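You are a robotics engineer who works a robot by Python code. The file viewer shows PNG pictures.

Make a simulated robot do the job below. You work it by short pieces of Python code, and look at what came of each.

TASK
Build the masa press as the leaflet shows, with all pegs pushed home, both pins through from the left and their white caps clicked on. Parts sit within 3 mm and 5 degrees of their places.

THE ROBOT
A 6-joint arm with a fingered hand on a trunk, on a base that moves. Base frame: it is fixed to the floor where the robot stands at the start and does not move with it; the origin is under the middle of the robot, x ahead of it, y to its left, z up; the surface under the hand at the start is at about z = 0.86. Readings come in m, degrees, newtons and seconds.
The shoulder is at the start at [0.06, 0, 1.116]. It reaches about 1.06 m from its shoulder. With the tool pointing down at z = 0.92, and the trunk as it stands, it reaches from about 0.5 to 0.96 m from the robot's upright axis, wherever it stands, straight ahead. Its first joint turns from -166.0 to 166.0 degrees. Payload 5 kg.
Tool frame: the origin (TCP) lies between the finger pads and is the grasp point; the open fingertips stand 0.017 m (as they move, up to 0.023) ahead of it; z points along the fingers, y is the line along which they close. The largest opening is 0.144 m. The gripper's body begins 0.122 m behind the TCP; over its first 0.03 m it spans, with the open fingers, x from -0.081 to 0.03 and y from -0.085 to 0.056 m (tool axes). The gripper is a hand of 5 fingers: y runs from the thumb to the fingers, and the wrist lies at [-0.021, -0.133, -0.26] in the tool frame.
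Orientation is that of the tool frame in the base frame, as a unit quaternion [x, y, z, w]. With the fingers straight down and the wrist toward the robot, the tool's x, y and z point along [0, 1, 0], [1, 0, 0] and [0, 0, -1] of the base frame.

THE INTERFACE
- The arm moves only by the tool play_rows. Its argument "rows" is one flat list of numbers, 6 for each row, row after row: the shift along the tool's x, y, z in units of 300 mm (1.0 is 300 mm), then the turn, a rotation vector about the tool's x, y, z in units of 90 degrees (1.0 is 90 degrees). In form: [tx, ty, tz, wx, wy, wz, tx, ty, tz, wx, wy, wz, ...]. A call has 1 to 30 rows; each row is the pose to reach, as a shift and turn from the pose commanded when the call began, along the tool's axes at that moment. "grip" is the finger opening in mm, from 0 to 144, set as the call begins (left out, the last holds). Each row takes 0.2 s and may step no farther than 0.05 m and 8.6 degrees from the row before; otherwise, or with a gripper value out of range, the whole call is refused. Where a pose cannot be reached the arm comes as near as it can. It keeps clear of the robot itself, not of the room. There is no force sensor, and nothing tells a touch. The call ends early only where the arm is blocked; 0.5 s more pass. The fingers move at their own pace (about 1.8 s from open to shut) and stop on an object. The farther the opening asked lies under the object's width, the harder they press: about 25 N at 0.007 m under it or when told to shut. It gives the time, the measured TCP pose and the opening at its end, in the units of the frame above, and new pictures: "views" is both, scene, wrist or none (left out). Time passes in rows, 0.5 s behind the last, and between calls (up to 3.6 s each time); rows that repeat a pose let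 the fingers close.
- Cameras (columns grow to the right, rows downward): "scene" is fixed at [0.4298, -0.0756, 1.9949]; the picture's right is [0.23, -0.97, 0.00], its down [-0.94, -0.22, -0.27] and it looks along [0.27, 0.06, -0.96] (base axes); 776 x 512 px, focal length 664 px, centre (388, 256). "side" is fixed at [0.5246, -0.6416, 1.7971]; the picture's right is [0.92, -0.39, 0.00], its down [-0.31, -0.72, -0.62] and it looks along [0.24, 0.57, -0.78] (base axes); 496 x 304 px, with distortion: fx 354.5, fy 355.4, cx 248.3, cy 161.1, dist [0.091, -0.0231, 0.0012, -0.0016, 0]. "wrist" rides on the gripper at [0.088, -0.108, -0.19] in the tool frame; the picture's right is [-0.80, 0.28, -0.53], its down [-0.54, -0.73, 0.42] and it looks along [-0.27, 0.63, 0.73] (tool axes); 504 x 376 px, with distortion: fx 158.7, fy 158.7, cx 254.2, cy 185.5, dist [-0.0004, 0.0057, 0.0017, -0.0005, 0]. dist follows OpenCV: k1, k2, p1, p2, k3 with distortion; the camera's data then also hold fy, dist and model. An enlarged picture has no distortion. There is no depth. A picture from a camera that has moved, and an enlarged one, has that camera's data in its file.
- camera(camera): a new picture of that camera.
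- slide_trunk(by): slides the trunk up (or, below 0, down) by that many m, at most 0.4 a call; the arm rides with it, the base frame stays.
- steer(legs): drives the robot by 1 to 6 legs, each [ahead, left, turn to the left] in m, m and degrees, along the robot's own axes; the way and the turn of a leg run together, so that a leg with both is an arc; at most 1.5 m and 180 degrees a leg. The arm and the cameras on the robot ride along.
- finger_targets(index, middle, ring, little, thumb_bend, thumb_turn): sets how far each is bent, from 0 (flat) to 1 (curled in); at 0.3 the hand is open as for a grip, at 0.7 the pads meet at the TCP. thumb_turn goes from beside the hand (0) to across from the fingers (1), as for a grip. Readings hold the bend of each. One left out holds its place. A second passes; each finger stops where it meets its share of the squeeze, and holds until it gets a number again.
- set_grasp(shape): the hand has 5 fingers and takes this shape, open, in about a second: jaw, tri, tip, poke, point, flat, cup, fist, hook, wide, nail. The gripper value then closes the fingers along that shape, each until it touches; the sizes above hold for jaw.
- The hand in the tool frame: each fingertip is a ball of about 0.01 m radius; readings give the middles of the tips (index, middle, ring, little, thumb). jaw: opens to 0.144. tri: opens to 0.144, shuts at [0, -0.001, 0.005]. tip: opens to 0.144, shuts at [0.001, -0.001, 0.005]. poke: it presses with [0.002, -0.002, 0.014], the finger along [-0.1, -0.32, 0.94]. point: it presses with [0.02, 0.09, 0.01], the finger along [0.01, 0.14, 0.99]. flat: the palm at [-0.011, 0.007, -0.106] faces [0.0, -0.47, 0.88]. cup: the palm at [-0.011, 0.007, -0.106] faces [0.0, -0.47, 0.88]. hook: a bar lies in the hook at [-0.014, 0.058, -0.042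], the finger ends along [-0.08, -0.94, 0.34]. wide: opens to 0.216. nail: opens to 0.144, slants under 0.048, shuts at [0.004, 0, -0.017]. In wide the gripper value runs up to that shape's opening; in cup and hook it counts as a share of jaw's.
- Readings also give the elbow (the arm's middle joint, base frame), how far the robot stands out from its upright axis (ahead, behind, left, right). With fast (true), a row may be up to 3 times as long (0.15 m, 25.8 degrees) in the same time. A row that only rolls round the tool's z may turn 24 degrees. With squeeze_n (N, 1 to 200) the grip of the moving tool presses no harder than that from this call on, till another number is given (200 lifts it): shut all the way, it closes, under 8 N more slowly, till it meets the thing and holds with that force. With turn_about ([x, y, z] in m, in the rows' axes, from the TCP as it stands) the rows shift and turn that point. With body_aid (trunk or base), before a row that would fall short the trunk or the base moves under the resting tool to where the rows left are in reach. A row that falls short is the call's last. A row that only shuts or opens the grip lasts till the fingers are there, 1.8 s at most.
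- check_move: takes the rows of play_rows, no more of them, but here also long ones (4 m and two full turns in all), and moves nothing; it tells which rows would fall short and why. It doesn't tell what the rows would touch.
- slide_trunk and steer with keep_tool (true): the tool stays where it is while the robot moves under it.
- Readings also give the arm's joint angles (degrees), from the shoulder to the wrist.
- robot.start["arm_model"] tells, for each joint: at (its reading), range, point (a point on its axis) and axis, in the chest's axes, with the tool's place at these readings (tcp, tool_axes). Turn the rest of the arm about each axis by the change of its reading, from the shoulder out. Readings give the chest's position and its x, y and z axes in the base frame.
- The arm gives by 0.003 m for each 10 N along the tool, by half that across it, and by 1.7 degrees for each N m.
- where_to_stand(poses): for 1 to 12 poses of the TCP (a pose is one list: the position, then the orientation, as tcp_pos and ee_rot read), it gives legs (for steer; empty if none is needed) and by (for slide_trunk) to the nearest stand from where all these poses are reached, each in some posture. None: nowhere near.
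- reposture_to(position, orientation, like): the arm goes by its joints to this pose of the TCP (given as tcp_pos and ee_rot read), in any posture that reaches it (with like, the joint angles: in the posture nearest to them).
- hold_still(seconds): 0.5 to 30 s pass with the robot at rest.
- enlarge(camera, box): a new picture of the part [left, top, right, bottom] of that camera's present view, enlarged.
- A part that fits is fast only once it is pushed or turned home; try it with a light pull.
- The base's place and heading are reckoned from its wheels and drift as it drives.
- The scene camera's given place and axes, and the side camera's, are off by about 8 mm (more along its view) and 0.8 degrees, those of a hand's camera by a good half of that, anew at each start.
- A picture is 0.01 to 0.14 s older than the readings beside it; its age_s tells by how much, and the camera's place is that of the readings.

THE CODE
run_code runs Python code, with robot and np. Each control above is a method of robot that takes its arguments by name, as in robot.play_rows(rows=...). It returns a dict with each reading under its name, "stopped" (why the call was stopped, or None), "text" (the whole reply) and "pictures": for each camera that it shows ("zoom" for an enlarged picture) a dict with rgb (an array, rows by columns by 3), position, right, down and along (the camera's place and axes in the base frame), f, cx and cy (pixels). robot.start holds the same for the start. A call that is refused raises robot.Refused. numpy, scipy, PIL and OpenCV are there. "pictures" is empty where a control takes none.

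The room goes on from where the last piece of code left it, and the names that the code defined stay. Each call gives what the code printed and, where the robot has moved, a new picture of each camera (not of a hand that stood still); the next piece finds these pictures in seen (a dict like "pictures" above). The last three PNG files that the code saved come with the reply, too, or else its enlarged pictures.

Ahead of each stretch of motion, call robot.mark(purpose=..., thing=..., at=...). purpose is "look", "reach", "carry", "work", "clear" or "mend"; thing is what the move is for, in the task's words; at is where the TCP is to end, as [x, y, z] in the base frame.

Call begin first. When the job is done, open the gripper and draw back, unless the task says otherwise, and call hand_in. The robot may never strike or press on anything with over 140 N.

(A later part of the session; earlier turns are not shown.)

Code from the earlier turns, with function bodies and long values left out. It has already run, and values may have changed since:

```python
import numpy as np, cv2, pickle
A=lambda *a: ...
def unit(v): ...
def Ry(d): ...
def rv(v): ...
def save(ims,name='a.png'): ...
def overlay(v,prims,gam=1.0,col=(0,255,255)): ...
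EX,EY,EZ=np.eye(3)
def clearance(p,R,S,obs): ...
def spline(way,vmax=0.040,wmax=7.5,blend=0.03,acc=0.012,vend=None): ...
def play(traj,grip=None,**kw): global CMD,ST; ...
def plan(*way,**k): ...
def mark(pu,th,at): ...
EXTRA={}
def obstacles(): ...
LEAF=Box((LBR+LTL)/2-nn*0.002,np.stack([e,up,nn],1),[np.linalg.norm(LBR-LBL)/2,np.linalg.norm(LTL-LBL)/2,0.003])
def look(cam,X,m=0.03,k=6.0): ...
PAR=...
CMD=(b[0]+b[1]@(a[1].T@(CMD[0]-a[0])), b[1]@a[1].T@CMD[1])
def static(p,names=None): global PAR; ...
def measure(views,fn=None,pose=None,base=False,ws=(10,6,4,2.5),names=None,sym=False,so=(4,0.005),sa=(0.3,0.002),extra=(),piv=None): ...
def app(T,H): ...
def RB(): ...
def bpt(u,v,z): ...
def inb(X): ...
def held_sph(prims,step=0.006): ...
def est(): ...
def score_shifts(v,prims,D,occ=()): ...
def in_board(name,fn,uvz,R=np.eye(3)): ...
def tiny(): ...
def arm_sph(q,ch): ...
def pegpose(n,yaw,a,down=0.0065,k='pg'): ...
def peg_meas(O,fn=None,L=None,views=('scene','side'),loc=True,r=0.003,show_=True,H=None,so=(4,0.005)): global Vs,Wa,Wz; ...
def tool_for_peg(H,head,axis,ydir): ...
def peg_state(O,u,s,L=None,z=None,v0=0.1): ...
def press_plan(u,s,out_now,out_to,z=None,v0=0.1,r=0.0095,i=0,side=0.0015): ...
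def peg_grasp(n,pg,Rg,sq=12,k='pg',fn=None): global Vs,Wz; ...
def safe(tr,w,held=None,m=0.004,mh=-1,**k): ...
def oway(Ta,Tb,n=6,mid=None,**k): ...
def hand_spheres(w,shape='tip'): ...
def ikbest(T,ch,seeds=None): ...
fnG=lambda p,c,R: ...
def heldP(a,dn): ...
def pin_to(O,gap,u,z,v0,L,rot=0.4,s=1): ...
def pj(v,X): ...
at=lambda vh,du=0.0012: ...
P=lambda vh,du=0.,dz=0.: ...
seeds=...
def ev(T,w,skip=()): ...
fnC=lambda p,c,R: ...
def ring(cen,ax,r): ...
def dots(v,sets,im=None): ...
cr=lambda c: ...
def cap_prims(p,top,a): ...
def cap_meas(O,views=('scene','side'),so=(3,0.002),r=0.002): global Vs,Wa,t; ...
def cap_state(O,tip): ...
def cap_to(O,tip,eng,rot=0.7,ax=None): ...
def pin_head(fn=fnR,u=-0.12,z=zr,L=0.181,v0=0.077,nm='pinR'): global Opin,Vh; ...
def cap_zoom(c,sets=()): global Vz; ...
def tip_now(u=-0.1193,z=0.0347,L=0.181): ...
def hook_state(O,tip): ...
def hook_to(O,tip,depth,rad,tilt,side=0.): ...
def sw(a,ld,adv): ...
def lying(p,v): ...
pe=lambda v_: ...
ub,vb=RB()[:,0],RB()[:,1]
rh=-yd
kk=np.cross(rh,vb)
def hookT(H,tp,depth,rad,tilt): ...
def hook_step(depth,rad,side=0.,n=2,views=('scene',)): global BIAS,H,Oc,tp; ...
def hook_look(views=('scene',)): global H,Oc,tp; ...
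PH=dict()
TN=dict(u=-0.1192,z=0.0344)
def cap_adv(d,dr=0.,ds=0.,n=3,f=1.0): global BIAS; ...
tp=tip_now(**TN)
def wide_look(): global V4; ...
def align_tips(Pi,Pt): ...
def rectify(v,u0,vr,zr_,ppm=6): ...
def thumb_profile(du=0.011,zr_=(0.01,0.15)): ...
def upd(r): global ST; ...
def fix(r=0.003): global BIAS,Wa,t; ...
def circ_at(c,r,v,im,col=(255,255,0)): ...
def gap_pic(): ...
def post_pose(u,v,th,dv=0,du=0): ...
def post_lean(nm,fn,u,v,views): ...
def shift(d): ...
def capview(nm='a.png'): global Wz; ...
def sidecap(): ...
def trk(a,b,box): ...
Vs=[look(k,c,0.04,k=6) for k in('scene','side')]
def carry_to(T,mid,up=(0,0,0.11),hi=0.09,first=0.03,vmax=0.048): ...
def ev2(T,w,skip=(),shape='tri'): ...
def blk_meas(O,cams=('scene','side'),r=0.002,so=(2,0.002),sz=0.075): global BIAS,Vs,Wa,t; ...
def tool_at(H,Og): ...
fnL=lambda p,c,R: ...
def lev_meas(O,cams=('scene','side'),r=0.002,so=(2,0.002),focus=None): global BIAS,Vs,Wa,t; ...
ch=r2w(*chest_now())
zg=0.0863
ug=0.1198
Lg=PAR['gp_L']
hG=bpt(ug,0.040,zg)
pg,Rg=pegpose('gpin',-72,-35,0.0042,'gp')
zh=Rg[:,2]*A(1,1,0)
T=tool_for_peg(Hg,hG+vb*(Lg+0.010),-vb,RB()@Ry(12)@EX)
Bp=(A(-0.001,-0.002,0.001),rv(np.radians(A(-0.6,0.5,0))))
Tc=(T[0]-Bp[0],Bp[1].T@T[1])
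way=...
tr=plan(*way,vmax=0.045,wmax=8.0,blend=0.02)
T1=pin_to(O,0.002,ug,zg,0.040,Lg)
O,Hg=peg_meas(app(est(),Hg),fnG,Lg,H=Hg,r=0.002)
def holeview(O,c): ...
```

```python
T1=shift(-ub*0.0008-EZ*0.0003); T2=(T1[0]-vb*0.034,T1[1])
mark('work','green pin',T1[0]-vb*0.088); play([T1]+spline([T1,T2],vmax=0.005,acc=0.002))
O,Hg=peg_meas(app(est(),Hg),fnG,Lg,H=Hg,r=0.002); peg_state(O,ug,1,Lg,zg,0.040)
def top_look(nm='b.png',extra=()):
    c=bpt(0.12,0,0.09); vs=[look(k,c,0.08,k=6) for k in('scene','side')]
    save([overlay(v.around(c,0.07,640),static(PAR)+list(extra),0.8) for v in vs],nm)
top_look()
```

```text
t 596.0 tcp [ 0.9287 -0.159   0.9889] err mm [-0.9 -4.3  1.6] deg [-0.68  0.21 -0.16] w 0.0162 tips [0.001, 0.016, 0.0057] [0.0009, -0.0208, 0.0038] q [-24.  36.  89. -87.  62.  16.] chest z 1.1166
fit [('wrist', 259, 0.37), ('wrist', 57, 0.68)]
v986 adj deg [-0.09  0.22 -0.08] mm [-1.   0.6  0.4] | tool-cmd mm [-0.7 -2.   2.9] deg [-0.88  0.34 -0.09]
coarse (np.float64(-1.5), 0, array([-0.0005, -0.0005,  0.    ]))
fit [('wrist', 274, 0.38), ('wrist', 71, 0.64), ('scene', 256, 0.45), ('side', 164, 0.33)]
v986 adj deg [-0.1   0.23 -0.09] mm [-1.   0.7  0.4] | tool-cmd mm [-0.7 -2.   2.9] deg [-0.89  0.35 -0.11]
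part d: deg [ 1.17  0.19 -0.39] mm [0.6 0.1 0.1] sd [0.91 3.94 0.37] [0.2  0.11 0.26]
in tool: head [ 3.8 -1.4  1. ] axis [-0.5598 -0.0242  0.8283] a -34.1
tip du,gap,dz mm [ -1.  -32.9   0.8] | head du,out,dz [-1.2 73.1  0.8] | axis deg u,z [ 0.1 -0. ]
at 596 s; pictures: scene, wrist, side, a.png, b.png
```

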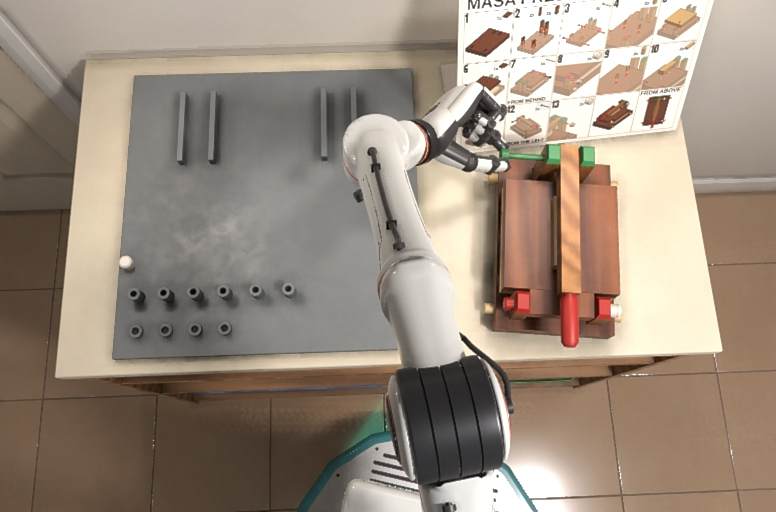

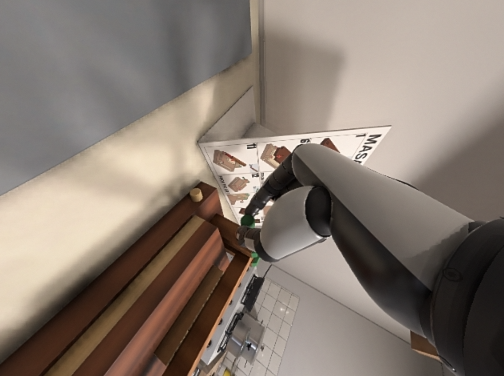

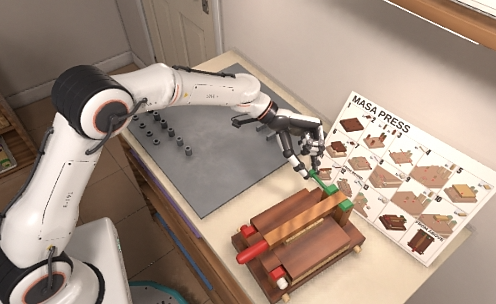

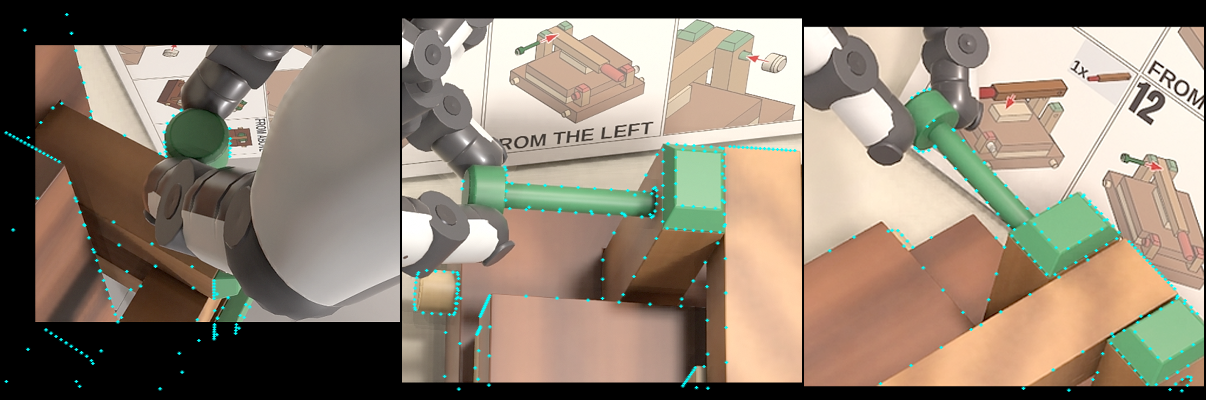

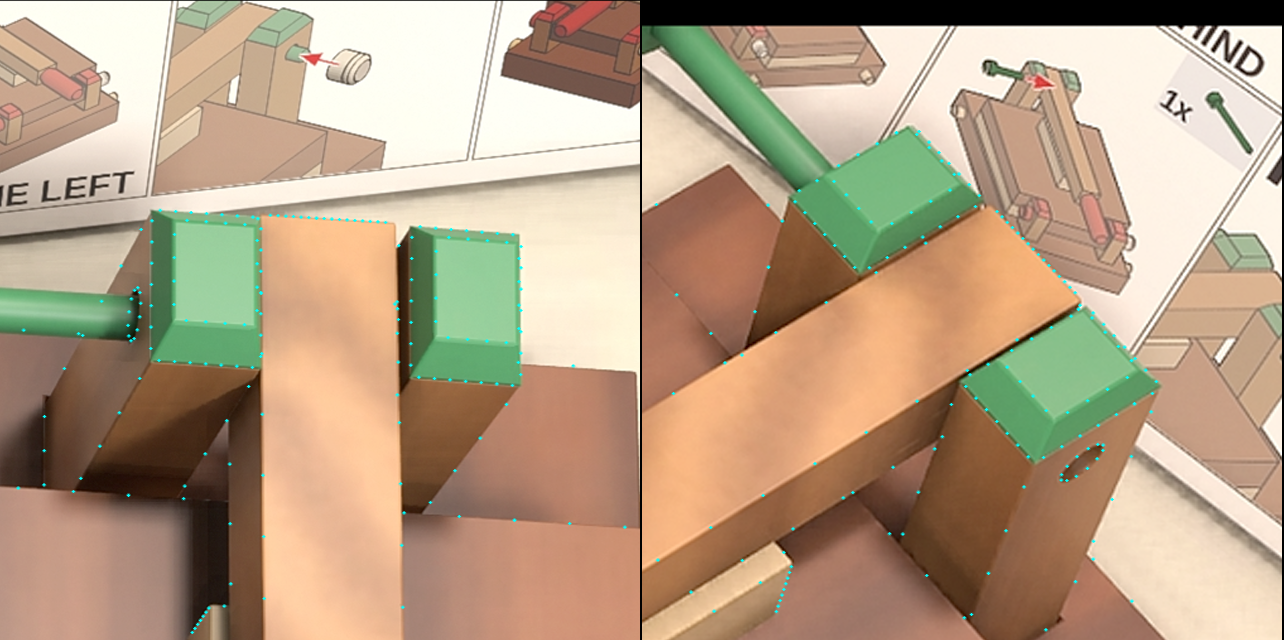

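```python
T1=shift(ub*0.0009-EZ*0.0006-vb*0.004); T2=(T1[0]-vb*0.030,T1[1])
play([T1]+spline([T1,T2],vmax=0.006,acc=0.003))
O,Hg=peg_meas(app(est(),Hg),fnG,Lg,H=Hg,r=0.002); peg_state(O,ug,1,Lg,zg,0.040); top_look()
tt=est(); print({k:round(v*1000) for k,v in clearance(tt[0]-vb*0.022,tt[1],hand_spheres(0.02,'tip'),obstacles()).items() if v<0.04})
```

```text
t 598.1 tcp [ 0.9348 -0.1899  0.9898] err mm [-1.1 -1.8  3.1] deg [-0.68  0.21 -0.16] w 0.0162 tips [0.001, 0.016, 0.0057] [0.0009, -0.0208, 0.0038] q [-20.  35.  91. -87.  59.  16.] chest z 1.1167
fit [('wrist', 241, 0.4), ('wrist', 58, 0.49)]
v992 adj deg [0.01 0.   0.  ] mm [-0.4  0.7  0.2] | tool-cmd mm [-1.2 -1.3  3.1] deg [-0.87  0.34 -0.09]
coarse (np.float64(3.0), -1.5, array([0., 0., 0.]))
fit [('wrist', 256, 0.42), ('wrist', 71, 0.52), ('scene', 248, 0.48), ('side', 184, 0.36)]
v992 adj deg [-0.    0.02 -0.01] mm [-0.4  0.8  0.2] | tool-cmd mm [-1.1 -1.3  3. ] deg [-0.88  0.36 -0.1 ]
part d: deg [-2.94 -0.49 -0.51] mm [-0.1 -0.2 -0. ] sd [0.98 3.94 0.57] [0.2  0.12 0.2 ]
in tool: head [ 3.7 -1.6  1.2] axis [-0.557  -0.0173  0.8303] a -33.9
tip du,gap,dz mm [  0.1 -66.2  -0.2] | head du,out,dz [-0.8 39.7  0.4] | axis deg u,z [ 0.5 -0.3]
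{'postGL': 3, 'dpB': 35, 'levB': 28}
at 598 s; pictures: scene, wrist, side, a.png, b.png
```

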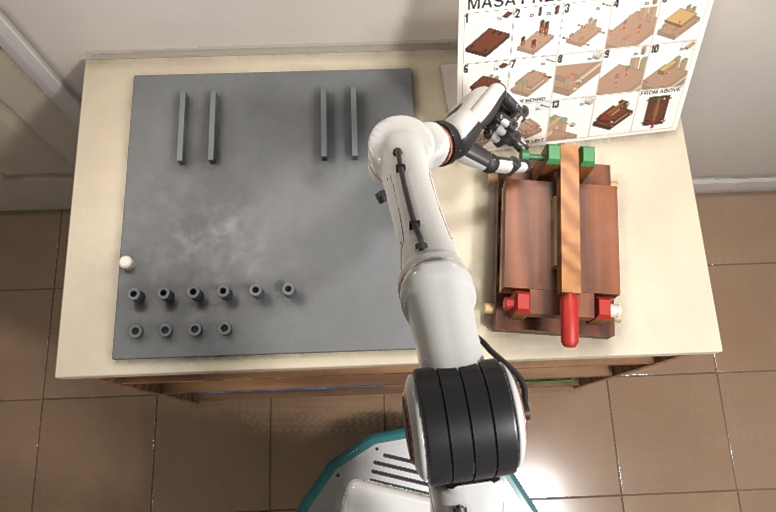

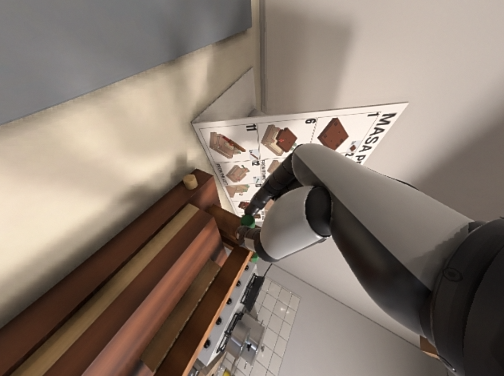

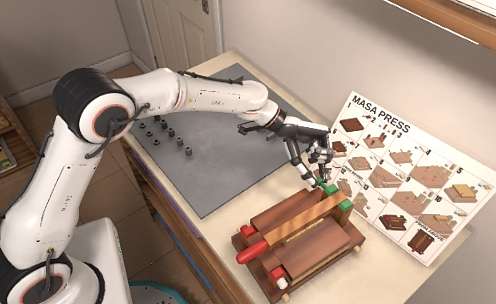

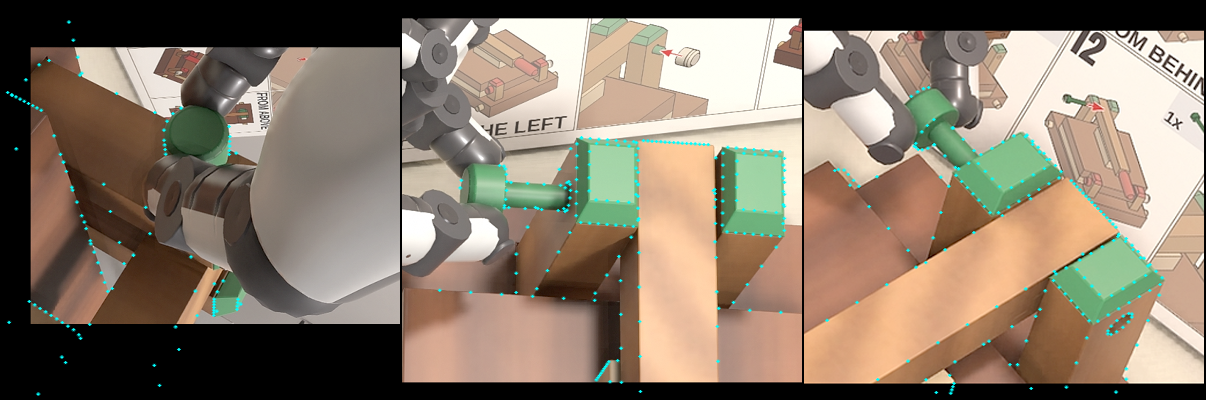

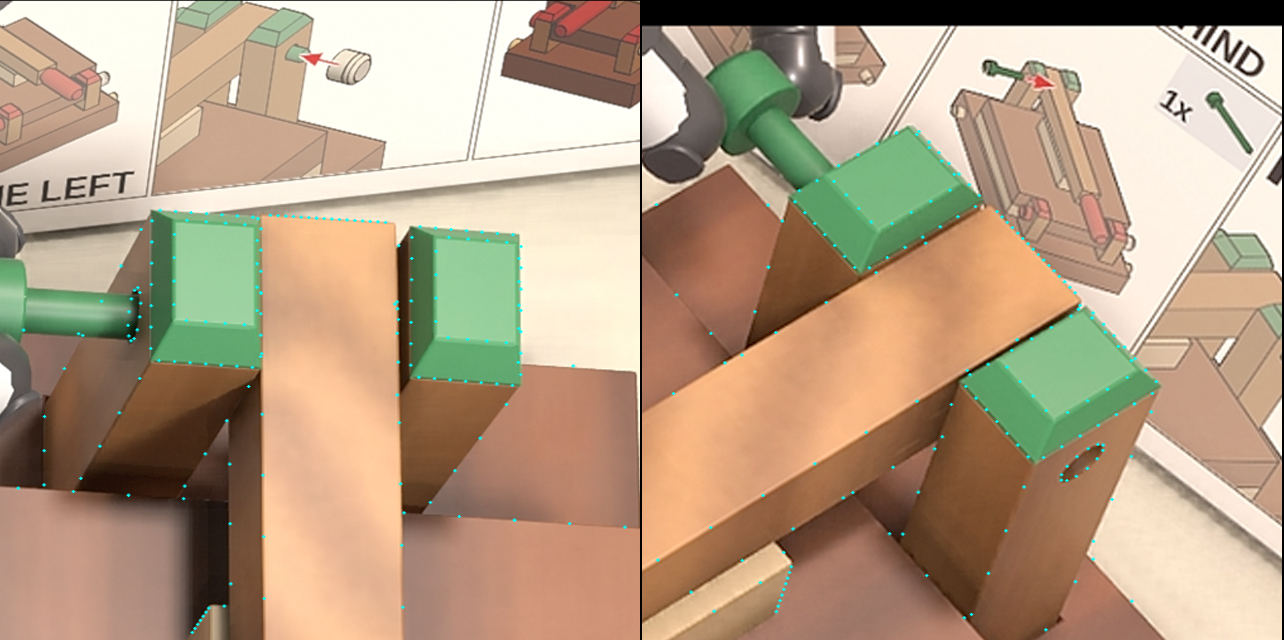

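```python
T2=shift(ub*0.0005-EZ*0.0004-vb*0.0245)
play(spline([CMD,T2],vmax=0.006,acc=0.002))
O,Hg=peg_meas(app(est(),Hg),fnG,Lg,H=Hg,r=0.002); peg_state(O,ug,1,Lg,zg,0.040); top_look(extra=fnG(PAR,*O))
```

```text
t 599.7 tcp [ 0.9398 -0.2144  0.9886] err mm [-0.5 -2.2  2.3] deg [-0.68  0.21 -0.16] w 0.015 tips [0.001, 0.016, 0.0057] [0.0009, -0.0208, 0.0038] q [-18.  34.  92. -88.  57.  17.] chest z 1.1167
fit [('wrist', 224, 0.41), ('wrist', 55, 0.61)]
v998 adj deg [ 0.01  0.04 -0.05] mm [0.1 0.3 0. ] | tool-cmd mm [-1.1 -1.   3.1] deg [-0.86  0.38 -0.14]
coarse (np.float64(-1.5), 1.5, array([ 0.    , -0.0005, -0.0005]))
fit [('wrist', 236, 0.37), ('wrist', 66, 0.43), ('scene', 215, 0.46), ('side', 189, 0.48)]
v998 adj deg [ 0.01  0.04 -0.05] mm [0.1 0.3 0. ] | tool-cmd mm [-1.1 -1.   3.1] deg [-0.86  0.37 -0.14]
part d: deg [1.33 0.2  0.41] mm [ 0.6 -0.6 -0.2] sd [0.63 3.95 0.17] [0.21 0.08 0.19]
in tool: head [ 3.6 -1.   2.5] axis [-0.5607 -0.0316  0.8274] a -34.1
tip du,gap,dz mm [ -0.3 -91.7  -0.5] | head du,out,dz [ 0.2 14.3 -0.7] | axis deg u,z [-0.3  0.1]
at 600 s; pictures: scene, wrist, side, a.png, b.png
```

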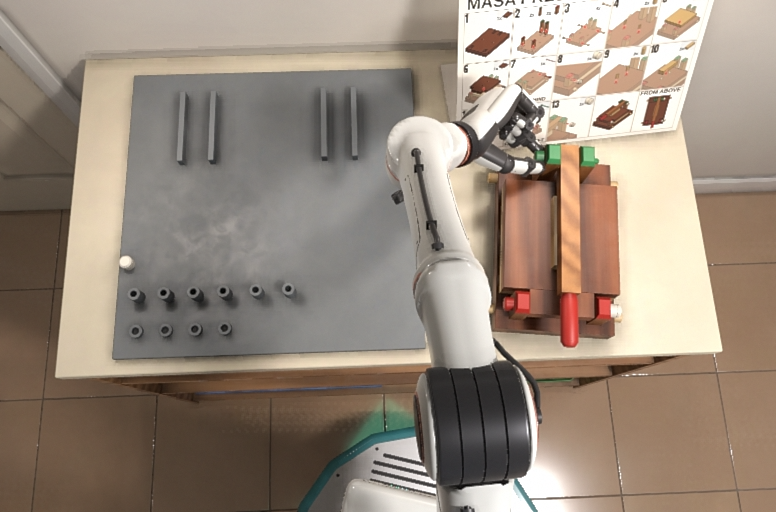

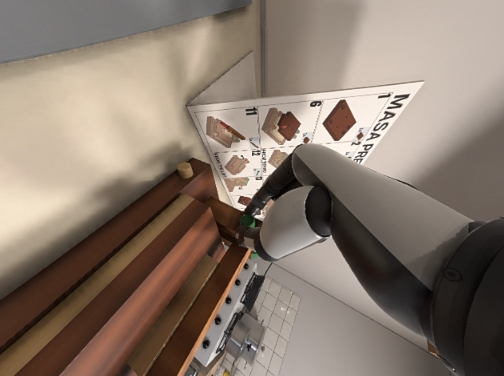

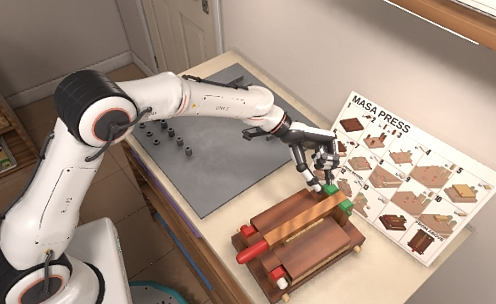

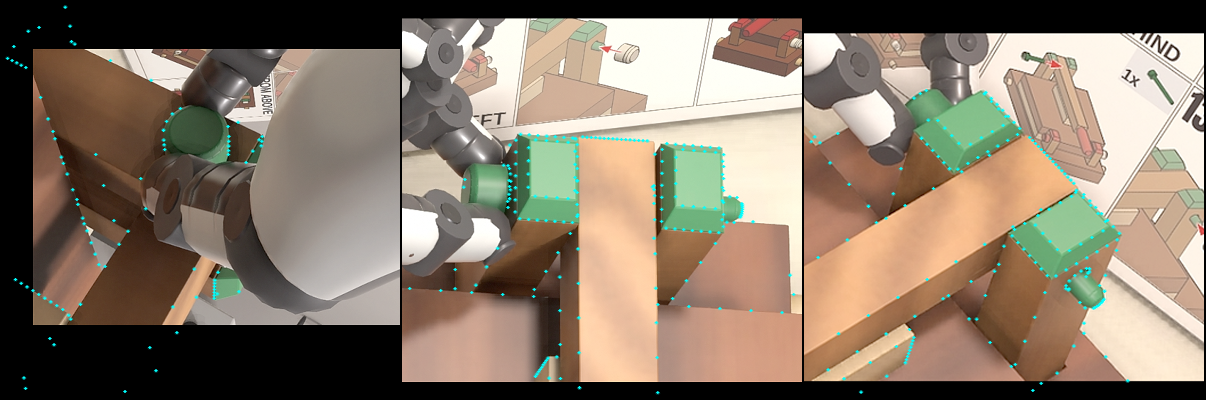

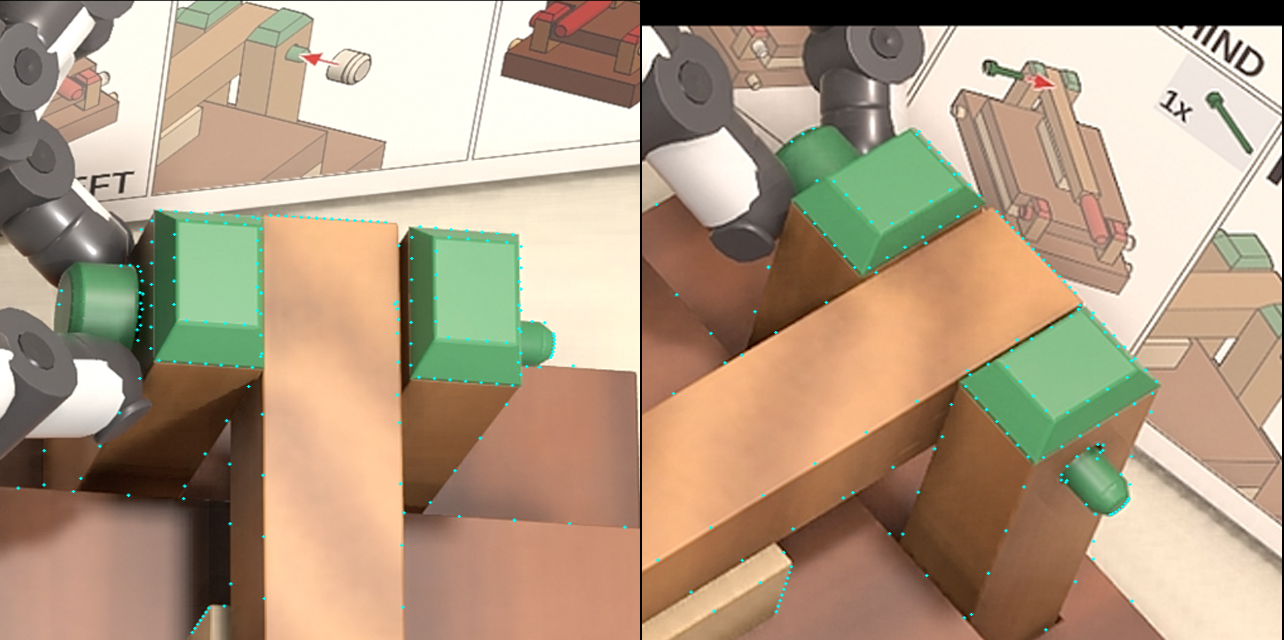

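```python
mark('clear','green pin',CMD[0]+vb*0.04+EZ*0.03)
play([CMD]*2,grip=0,squeeze_n=1.5); play([CMD]*2,grip=38,squeeze_n=200)
def gpin_now(O,show=True):
    global Vs,Ogp
    c=bpt(0.12,0,0.09); Vs=[look(k,c,0.08,k=6) for k in('scene','side')]; names=[k for k in ['base']+list(EXTRA) if k!='pinG']
    D=vb*np.arange(-0.004,0.012,0.0003)[:,None]; sc=sum(score_shifts(v,fnG(PAR,*O),D,static(PAR,names)) for v in Vs); O=(O[0]+D[sc.argmax()],O[1])
    O=measure(Vs,fnG,O,ws=(3,2.5),so=(0.3,0.0005),names=names,piv=O[0]+O[1][:,2]*0.05); peg_state(O,ug,1,Lg,zg,0.040); Ogp=O; in_board('pinG',fnG,inb(O[0]),RB().T@O[1])
    if show: save([overlay(v.around(c,0.07,640),static(PAR),0.8) for v in Vs],'b.png')
    return O
gpin_now(O); tiny() if False else None
```

```text
t 600.6 tcp [ 0.9396 -0.2143  0.9886] err mm [-0.7 -2.1  2.3] deg [-0.68  0.21 -0.16] w 0.0179 tips [0.0009, 0.0177, 0.0058] [0.0012, -0.0213, 0.0033] q [-18.  34.  92. -88.  57.  17.] chest z 1.1166
t 602.3 tcp [ 0.9397 -0.2143  0.9886] err mm [-0.6 -2.1  2.3] deg [-0.68  0.21 -0.16] w 0.0408 tips [-0.0004, 0.0298, 0.0062] [-0.0011, -0.0311, 0.0037] q [-18.  34.  92. -88.  57.  17.] chest z 1.1167
fit [('scene', 221, 0.51), ('side', 202, 0.46)]
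part d: deg [-0.39 -0.06  0.21] mm [ 0.3  0.1 -0.4] sd [0.23 0.3  0.15] [0.16 0.08 0.26]
tip du,gap,dz mm [  0.2 -90.8  -0.6] | head du,out,dz [ 0.4 15.2 -1.5] | axis deg u,z [-0.1  0.5]
at 602 s; pictures: scene, wrist, side, b.png
```

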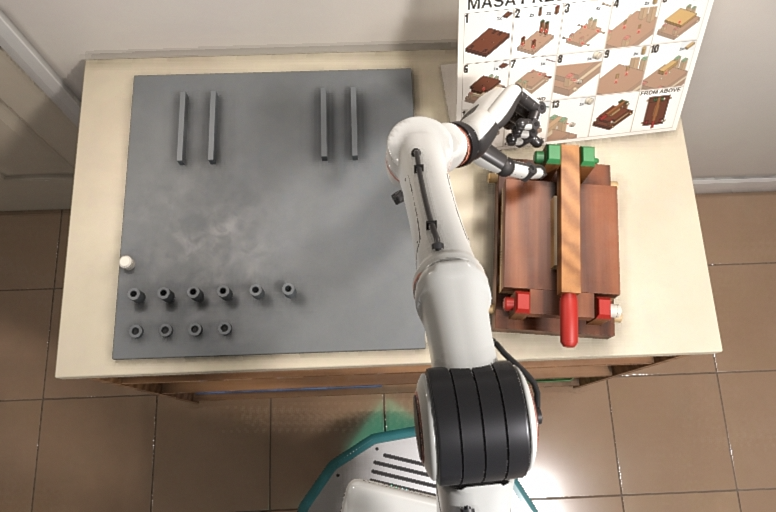

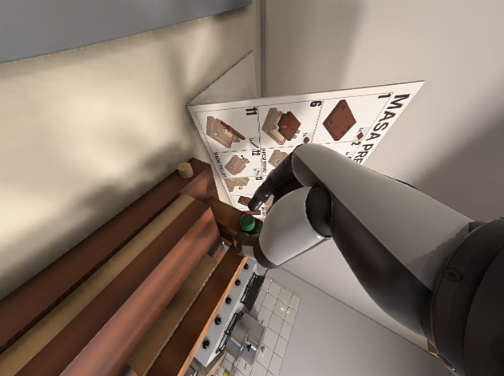

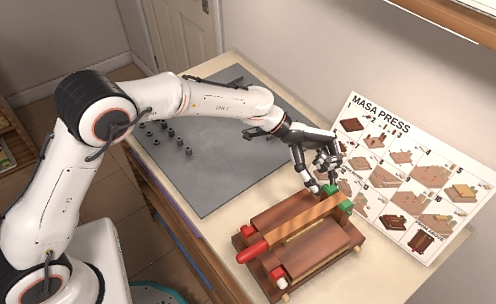

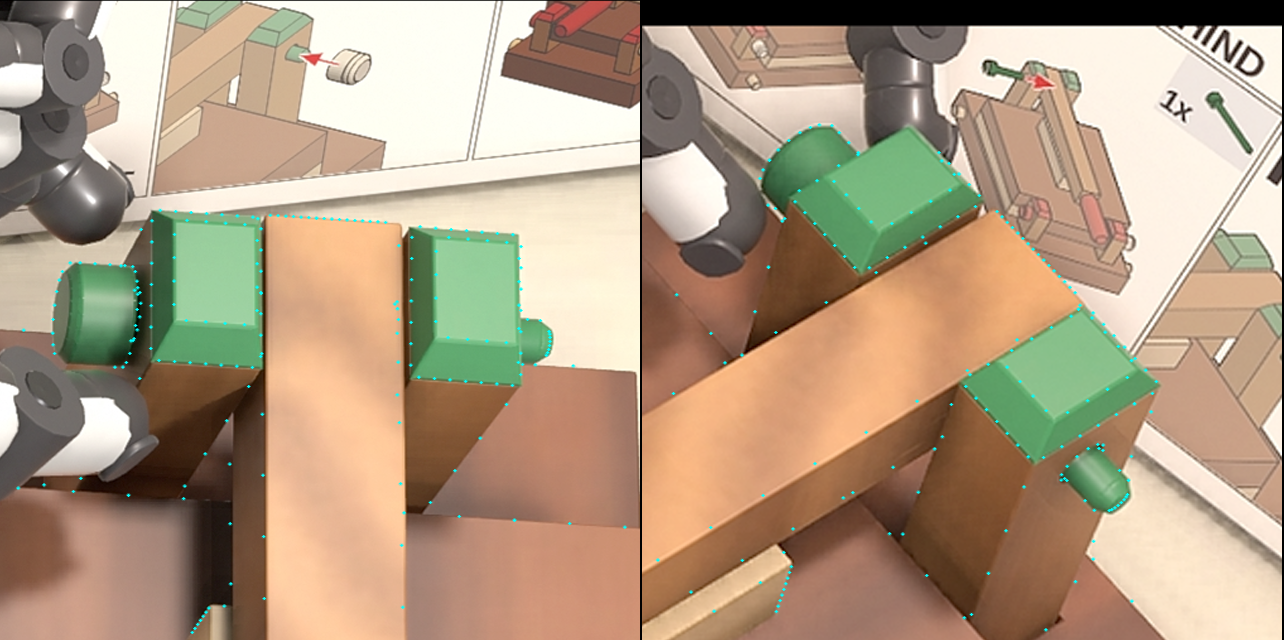

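```python
fix()
tr,pe=press_plan(ug,1,0.0152,0.014,z=zg-0.0007,v0=0.040,r=0.013,side=0.002); r=safe(tr,0.04,m=-0.003,skip=('pinG',))
mark('work','green pin',pe); play(tr); fix()
def tipgap():
    c=bpt(0.12,0.055,0.087); vs=[look(k,c,0.03,k=6) for k in('scene','side','wrist')]
    save([overlay(v.around(c,0.022,520),static(PAR),0.7) for v in vs],'a.png')
gpin_now(Ogp,False); tipgap()
```

```text
fit [('wrist', 242, 0.36)]
v1006 adj deg [-0.   -0.01  0.09] mm [-0.1 -0.2 -0.3] | tool-cmd mm [-1.2 -1.2  2.8] deg [-0.86  0.36 -0.05]
tips board [[150.5, 49.7, 80.1], [125.1, 102.6, 139.1], [126.5, 99.6, 163.8], [128.2, 98.3, 182.1], [91.3, 49.7, 94.7]] bias [-1.2 -1.2  2.8]
rows 6 | hand [('postGL', 6, 0), ('levB', 28, 0), ('dpB', 33, 0)] | held [] | ik bad [] | q end [-21.  31.  97. -89.  58.  20.] max dq [1. 2. 3. 1. 1. 1.] min|q5| 57.0
t 603.9 tcp [ 0.9062 -0.2004  0.9943] err mm [-2.7 -2.9  2.9] deg [-0.71  0.25 -0.08] w 0.0408 tips [-0.0004, 0.0298, 0.0062] [-0.0011, -0.0311, 0.0037] q [-20.  30.  97. -89.  58.  19.] chest z 1.1166
fit [('wrist', 278, 0.44)]
v1007 adj deg [ 0.04 -0.07  0.09] mm [ 0.5 -0.7  0.6] | tool-cmd mm [-0.7 -1.9  3.4] deg [-0.82  0.29  0.04]
tips board [[122.2, 68.5, 85.8], [96.3, 121.2, 143.2], [98.0, 118.3, 169.5], [99.7, 117.0, 187.8], [62.9, 68.4, 100.3]] bias [-0.7 -1.9  3.4]
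fit [('scene', 221, 0.49), ('side', 204, 0.46)]
part d: deg [-0.18 -0.03 -0.03] mm [ 0.1  0.  -0.2] sd [0.22 0.3  0.14] [0.16 0.08 0.26]
tip du,gap,dz mm [  0.3 -90.9  -0.6] | head du,out,dz [ 0.5 15.1 -1.8] | axis deg u,z [-0.1  0.7]
at 604 s; pictures: scene, wrist, side, a.png
```

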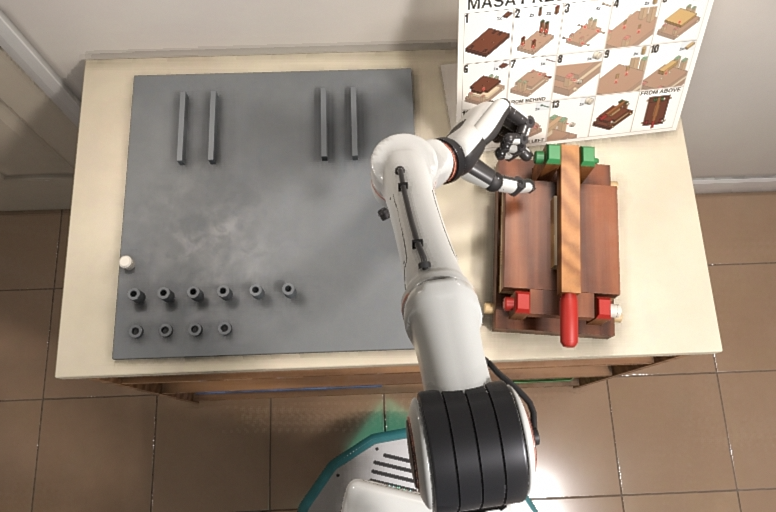

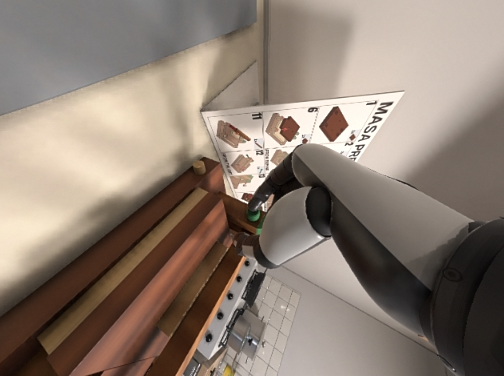

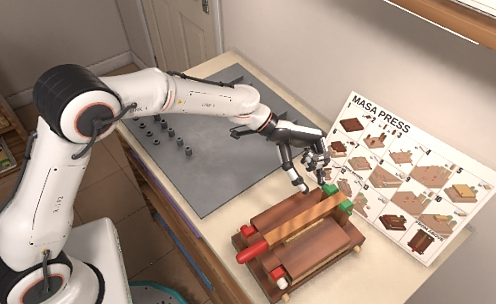

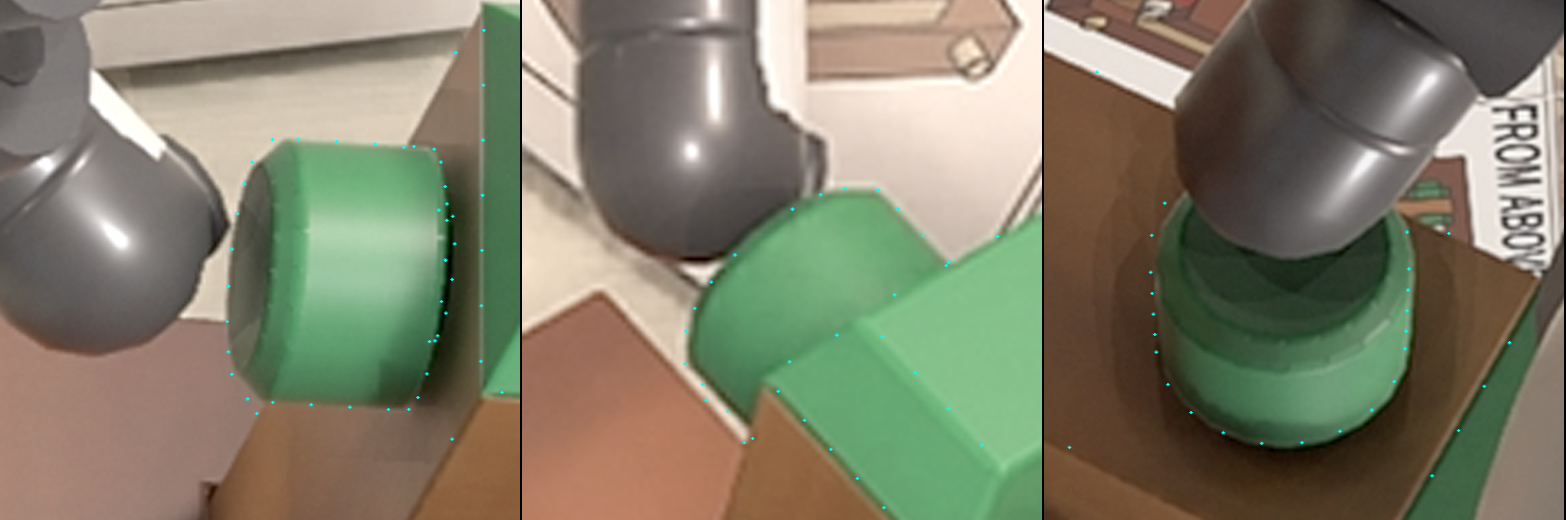

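```python
play([shift(-vb*0.0012),shift(-vb*0.0023)]); fix(); gpin_now(Ogp,False); tipgap()
```

```text
t 604.6 tcp [ 0.9078 -0.2041  0.9927] err mm [-1.4 -4.3  1.3] deg [-0.68  0.21 -0.16] w 0.0407 tips [-0.0004, 0.0298, 0.0062] [-0.0011, -0.0311, 0.0037] q [-20.  30.  97. -89.  58.  19.] chest z 1.1167
fit [('wrist', 274, 0.43)]
v1013 adj deg [-0.02  0.1  -0.08] mm [ 0.   0.1 -0.4] | tool-cmd mm [-0.6 -1.8  3. ] deg [-0.84  0.39 -0.04]
tips board [[122.2, 66.3, 85.4], [96.6, 119.0, 142.8], [98.2, 116.1, 169.1], [100.0, 114.8, 187.4], [63.0, 66.3, 99.9]] bias [-0.6 -1.8  3. ]
fit [('scene', 201, 0.52), ('side', 201, 0.52)]
part d: deg [ 0.13  0.02 -0.23] mm [ 0.1 -0.6  0.2] sd [0.23 0.3  0.14] [0.15 0.08 0.25]
tip du,gap,dz mm [  0.  -93.7  -0.5] | head du,out,dz [ 0.7 12.3 -1.6] | axis deg u,z [-0.4  0.5]
at 605 s; pictures: scene, wrist, side, a.png
```

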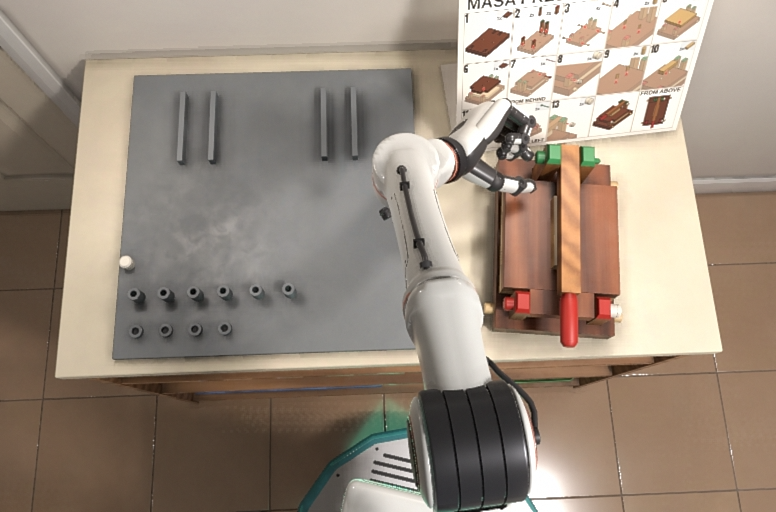

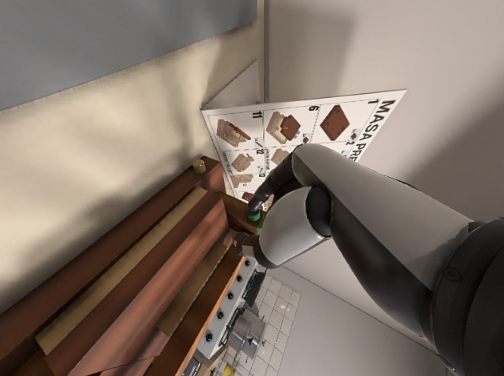

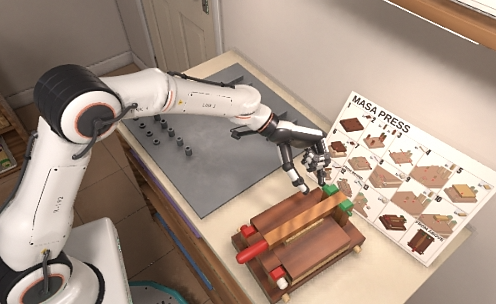

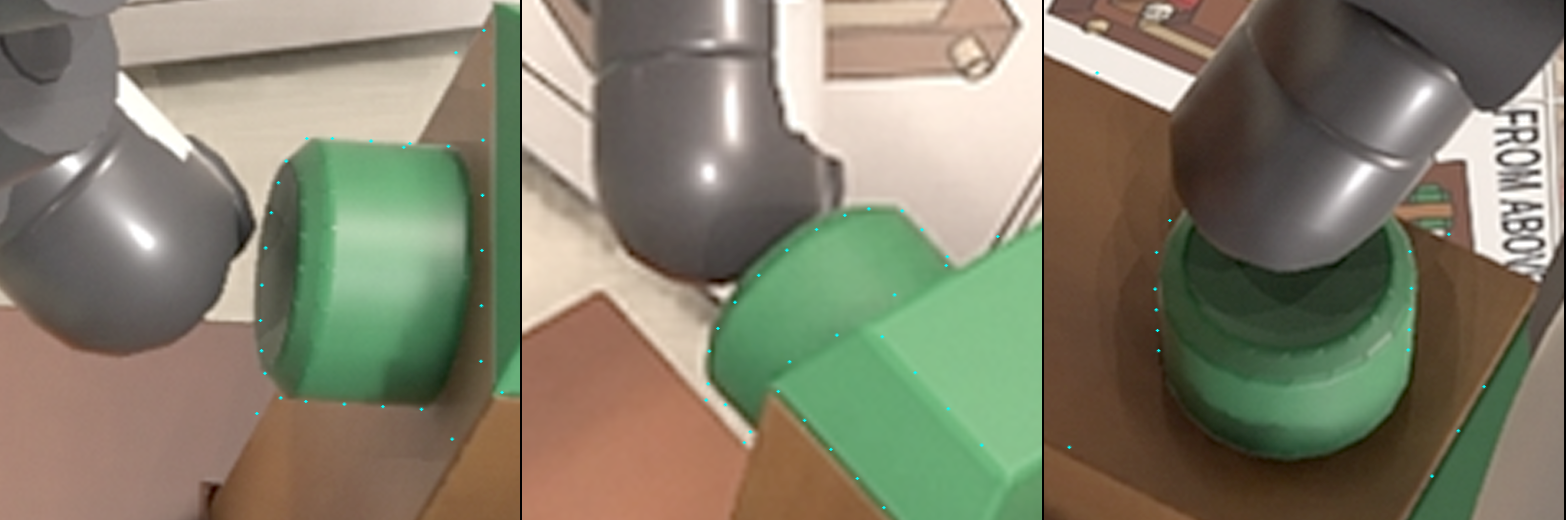

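```python
print('rh',rh,'kk',kk,'tp',tp,'PH',PH,'TN',TN); print(RB().T@rh, RB().T@kk)
for p in fnC(PAR,np.zeros(3),np.eye(3)): print(type(p).__name__,{k:(np.round(v,4).tolist() if isinstance(v,(np.ndarray,float)) and np.size(v)<10 else None) for k,v in vars(p).items()})
print(vars(LEAF))
```

```text
rh [0.5941 0.0963 0.7986] kk [-0.7883 -0.1278  0.6018] tp [ 0.7238 -0.3918  0.9341] PH {} TN {'u': -0.1192, 'z': 0.0344}
[0.6018 0.0001 0.7986] [-0.7986 -0.0002  0.6018]
Cyl {'p': [0.0, 0.0, 0.003], 'a': [0.0, 0.0, 1.0], 'r': 0.011, 'L': 0.017, 'n': None, 'ends': None, 'ch': 0.0, 'edges': None, 'sil': None, 'lim': None}
Cyl {'p': [0.0, 0.0, 0.0], 'a': [0.0, 0.0, 1.0], 'r': 0.008, 'L': 0.003, 'n': None, 'ends': None, 'ch': 0.0, 'edges': None, 'sil': None, 'lim': None}
{'c': array([ 1.116 , -0.2588,  0.991 ]), 'R': array([[ 0.3419,  0.4756, -0.8105],
       [-0.9397,  0.173 , -0.2949],
       [ 0.    ,  0.8625,  0.5061]]), 'h': array([0.2121, 0.1508, 0.003 ]), 'n': 9, 'skip': (), 'edges': True}
at 605 s; pictures: none, as the robot has not moved
```

```python
def capH(a,dn=0.005):
    return heldP(a,dn)
tpG=bpt(0.1198,-0.052,0.0857)
def hookT2(H,tp,depth,rad,tilt,rh_,yd=None):
    a=np.radians(tilt); ax=vb*np.cos(a)-rh_*np.sin(a); y=-(rh_*np.cos(a)+vb*np.sin(a)) if yd is None else yd; m=tp+vb*depth+rh_*rad
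    return tool_for_peg(H,m-ax*0.020,ax,y)
for a in(-45,-35,-20,0):
    for p in(60,75,90,105,127):
        yd=RB()@Ry(p)@EX
        print('a',a,'p',p,ev(hookT2(capH(a),tpG,0.001,0.001,15,EZ,yd),0.022,skip=('pinG',)),'|',ev(hookT2(capH(a),tpG,0.011,0.0,0,EZ,yd),0.022,skip=('pinG',)))
for a in(-45,-35,-20):
    for yaw in(-110,-90,-70,-50,-35,-10):
        print('pick',a,yaw,ev(pegpose('cap2',yaw,a,0.004,'cp'),0.036,skip=('cap2',)))
```

```text
a -45 p 60 m65 [ 32  47  92  67  74 -11] ok hand dpB -21 arm capR 107 | m66 [32 52 90 68 84 -7] ok hand lpB -23 arm table 79
a -45 p 75 m63 [31 40 93 57 64 14] ok hand dpB -17 arm dpB 138 | m66 [32 46 90 57 76 15] ok hand dpB -26 arm dpB 116
a -45 p 90 m67 [28 37 90 39 61 42] ok hand dpB 2 arm dpB 178 | m71 [30 43 86 42 75 39] ok hand dpB -15 arm dpB 156
a -45 p 105 m75 [24 37 82 18 69 66] ok hand dpB 6 arm levB 211 | m74 [28 44 77 24 82 58] ok hand dpB -12 arm dpB 196
a -45 p 127 m58 [ 20  46  60 -10  96  85] ok hand postGR 12 arm postGR 227 | m51 [ 24  54  53  -3 108  75] ok hand dpB 2 arm levB 213
a -35 p 60 m74 [33 49 83 54 78 -7] ok hand dpB -12 arm dpB 142 | m75 [33 56 80 56 89 -5] ok hand dpB -23 arm table 95
a -35 p 75 m74 [31 45 83 43 72 16] ok hand dpB -8 arm dpB 169 | m77 [32 51 79 45 85 15] ok hand dpB -24 arm dpB 144
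a -35 p 90 m76 [28 43 78 27 74 39] ok hand dpB 7 arm dpB 201 | m71 [30 50 73 31 87 34] ok hand dpB -11 arm dpB 177
a -35 p 105 m66 [25 45 69 10 84 57] ok hand dpB 6 arm levB 223 | m60 [28 53 63 15 97 50] ok hand dpB -10 arm levB 202
a -35 p 127 m41 [ 21  57  43 -16 115  70] ok hand postGR 12 arm levB 212 | m30 [ 25  67  32 -13 131  60] ok hand dpB 0 arm levB 164
a -20 p 60 m65 [32 54 67 35 86 -4] ok hand dpB 5 arm dpB 181 | m60 [32 62 63 38 98 -5] ok hand dpB -16 arm table 125
a -20 p 75 m61 [30 53 64 23 88 15] ok hand dpB 7 arm dpB 204 | m56 [ 31  61  58  27 101  12] ok hand dpB -14 arm table 165
a -20 p 90 m53 [28 55 56 10 97 31] ok hand postGR 12 arm levB 209 | m46 [ 30  64  48  14 110  26] ok hand dpB -8 arm levB 173
a -20 p 105 m39 [ 25  61  41  -6 113  42] ok hand dpB 9 arm levB 193 | m26 [ 28  73  28  -4 130  34] ok hand dpB -2 arm levB 139
a -20 p 127 no ik | no ik
a 0 p 60 m36 [ 28  66  38  10 106  -6] ok hand postGR 12 arm levB 170 | m20 [ 30  80  22  13 122  -8] ok hand dpB 1 arm levB 109
a 0 p 75 no ik | no ik
a 0 p 90 no ik | no ik
a 0 p 105 no ik | no ik
a 0 p 127 no ik | no ik
pick -45 -110 no ik
pick -45 -90 no ik
pick -45 -70 m44 [-78  68  50 -86 104 148] ok hand holders -15 arm table 139
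pick -45 -50 m30 [-77  53  78 -87  76 161] ok hand holders -12 arm mat 143
pick -45 -35 m48 [-74  46  92 116 -59  21] ok hand holders -18 arm mat 142
pick -45 -10 m51 [-65  39 106  71 -35  29] ok hand holders -5 arm mat 132
pick -35 -110 no ik
pick -35 -90 no ik
pick -35 -70 m40 [-76  69  42 -81 109 133] ok hand holders -6 arm table 171
pick -35 -50 m47 [-75  54  71 -78  79 144] ok hand holders -2 arm mat 167
pick -35 -35 m43 [-73  46  85 -82  61 149] ok hand holders -12 arm mat 166
pick -35 -10 m49 [-66  38  99  99 -33  -5] ok hand holders 0 arm holders 161
pick -20 -110 no ik
pick -20 -90 no ik
pick -20 -70 no ik
pick -20 -50 m52 [-73  60  55 -70  92 116] ok hand mat 6 arm holders 200
pick -20 -35 m67 [-72  51  70 -68  74 118] ok hand mat 6 arm holders 194
pick -20 -10 m68 [-68  42  86 -69  46 115] ok hand mat 6 arm holders 188
at 605 s; pictures: none, as the robot has not moved
```

```python
def vis_ok(T,w,pt):
    S=np.asarray(hand_spheres(w,'tip')); P=T[0]+S[:,:3]@T[1].T; b=ikbest(T,ch,seeds); Sa=np.asarray(arm_sph(b[1],ch)); P=np.vstack([P,Sa[:,:3]]); rr=np.r_[S[:,3],Sa[:,3]]; o=[]
    for cam in(A(0.4298,-0.0756,1.9949),A(0.5246,-0.6416,1.7971)):
        d=unit(cam-pt); s=(P-pt)@d; dist=np.linalg.norm(P-pt-np.outer(s,d),axis=1)-rr; o.append(int(dist[s>0.005].min()*1000))
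    wc=RB().T@(T[0]+T[1]@A(0.088,-0.108,-0.19)-pt); return o,'wcam uz %d v %d'%(np.degrees(np.arctan2(wc[0],wc[2])),np.degrees(np.arcsin(unit(wc)[1])))
for a in(35,45,55):
    for p in(-20,0,20,35,50):
        yd=RB()@Ry(p)@EX; T1=hookT2(capH(a),tpG,0.001,0.001,15,EZ,yd); T2=hookT2(capH(a),tpG,0.011,0.0,0,EZ,yd)
        e1=ev(T1,0.022,skip=('pinG',)); print('a',a,'p',p,e1,'|',ev(T2,0.022,skip=('pinG',)),vis_ok(T1,0.022,tpG) if 'no' not in e1 else '')
for a in(35,45,55):
    for yaw in(0,15,30,45,60):
        print('pick',a,yaw,ev(pegpose('cap2',yaw,a,0.004,'cp'),0.036,skip=('cap2',)))
```

```text
a 35 p -20 m70 [ 31  50  72  53  81 -99] ok hand postGR 12 arm dpB 188 | m66 [ 32  57  68  56  92 -99] ok hand postGR 5 arm table 146 ([21, 11], 'wcam uz -44 v -19')
a 35 p 0 m63 [ 28  50  65  36  77 -71] ok hand postGR 14 arm levB 214 | m56 [ 30  58  59  40  89 -72] ok hand postGR 5 arm dpB 186 ([13, -7], 'wcam uz -26 v -16')
a 35 p 20 m47 [ 25  56  49  15  87 -46] ok hand postGR 14 arm levB 212 | m35 [ 27  67  38  19 101 -49] ok hand postGR 5 arm levB 166 ([11, -11], 'wcam uz -9 v -15')
a 35 p 35 m17 [ 23  71  19  -6 111 -36] ok hand postGR 13 arm levB 142 | no ik ([8, -19], 'wcam uz 3 v -15')
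a 35 p 50 no ik | no ik 
a 45 p -20 m75 [  29   42   81   56   69 -102] ok hand postGR 12 arm dpB 190 | m74 [  31   50   77   59   81 -101] ok hand postGR 5 arm dpB 165 ([20, 11], 'wcam uz -44 v -11')
a 45 p 0 m68 [ 25  44  70  34  68 -69] ok hand postGR 14 arm levB 222 | m62 [ 28  52  64  38  81 -72] ok hand postGR 5 arm levB 202 ([13, -5], 'wcam uz -26 v -8')
a 45 p 20 m48 [ 22  53  51   8  83 -45] ok hand postGR 14 arm levB 223 | m37 [ 25  63  39  13  98 -49] ok hand postGR 5 arm levB 181 ([11, -48], 'wcam uz -8 v -6')
a 45 p 35 no ik | no ik 
a 45 p 50 no ik | no ik 
a 55 p -20 m68 [  27   36   89   61   57 -104] ok hand postGR 12 arm dpB 190 | m72 [  29   43   85   63   69 -103] ok hand postGR 5 arm dpB 166 ([19, 0], 'wcam uz -44 v -2')
a 55 p 0 m73 [ 22  39  76  31  58 -66] ok hand postGR 14 arm levB 223 | m67 [ 26  46  70  36  71 -70] ok hand postGR 5 arm levB 213 ([13, -36], 'wcam uz -26 v 0')
a 55 p 20 m51 [ 19  50  53   1  78 -43] ok hand postGR 14 arm postGR 227 | m39 [ 23  59  42   8  93 -49] ok hand postGR 5 arm levB 199 ([10, -31], 'wcam uz -7 v 2')
a 55 p 35 no ik | no ik 
a 55 p 50 no ik | no ik 
pick 35 0 no ik
pick 35 15 no ik
pick 35 30 m45 [-74  65  48 -77  82  29] ok hand mat 5 arm table 195
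pick 35 45 m64 [-73  54  67 -77  62  35] ok hand mat 5 arm mat 188
pick 35 60 m66 [-72  47  80 -80  44  40] ok hand holders 5 arm holders 184
pick 45 0 no ik
pick 45 15 no ik
pick 45 30 m28 [-76  76  30 -86  97  15] ok hand mat 5 arm table 169
pick 45 45 m57 [-76  60  60 -85  73  29] ok hand mat 5 arm table 168
pick 45 60 m73 [-75  51  77 -90  54  39] ok hand holders 1 arm mat 164
pick 55 0 no ik
pick 55 15 no ik
pick 55 30 no ik
pick 55 45 m50 [-78  67  52 -93  83  22] ok hand mat 5 arm table 137
pick 55 60 m64 [-78  55  74 -99  64  36] ok hand holders -1 arm table 140
at 605 s; pictures: none, as the robot has not moved
```

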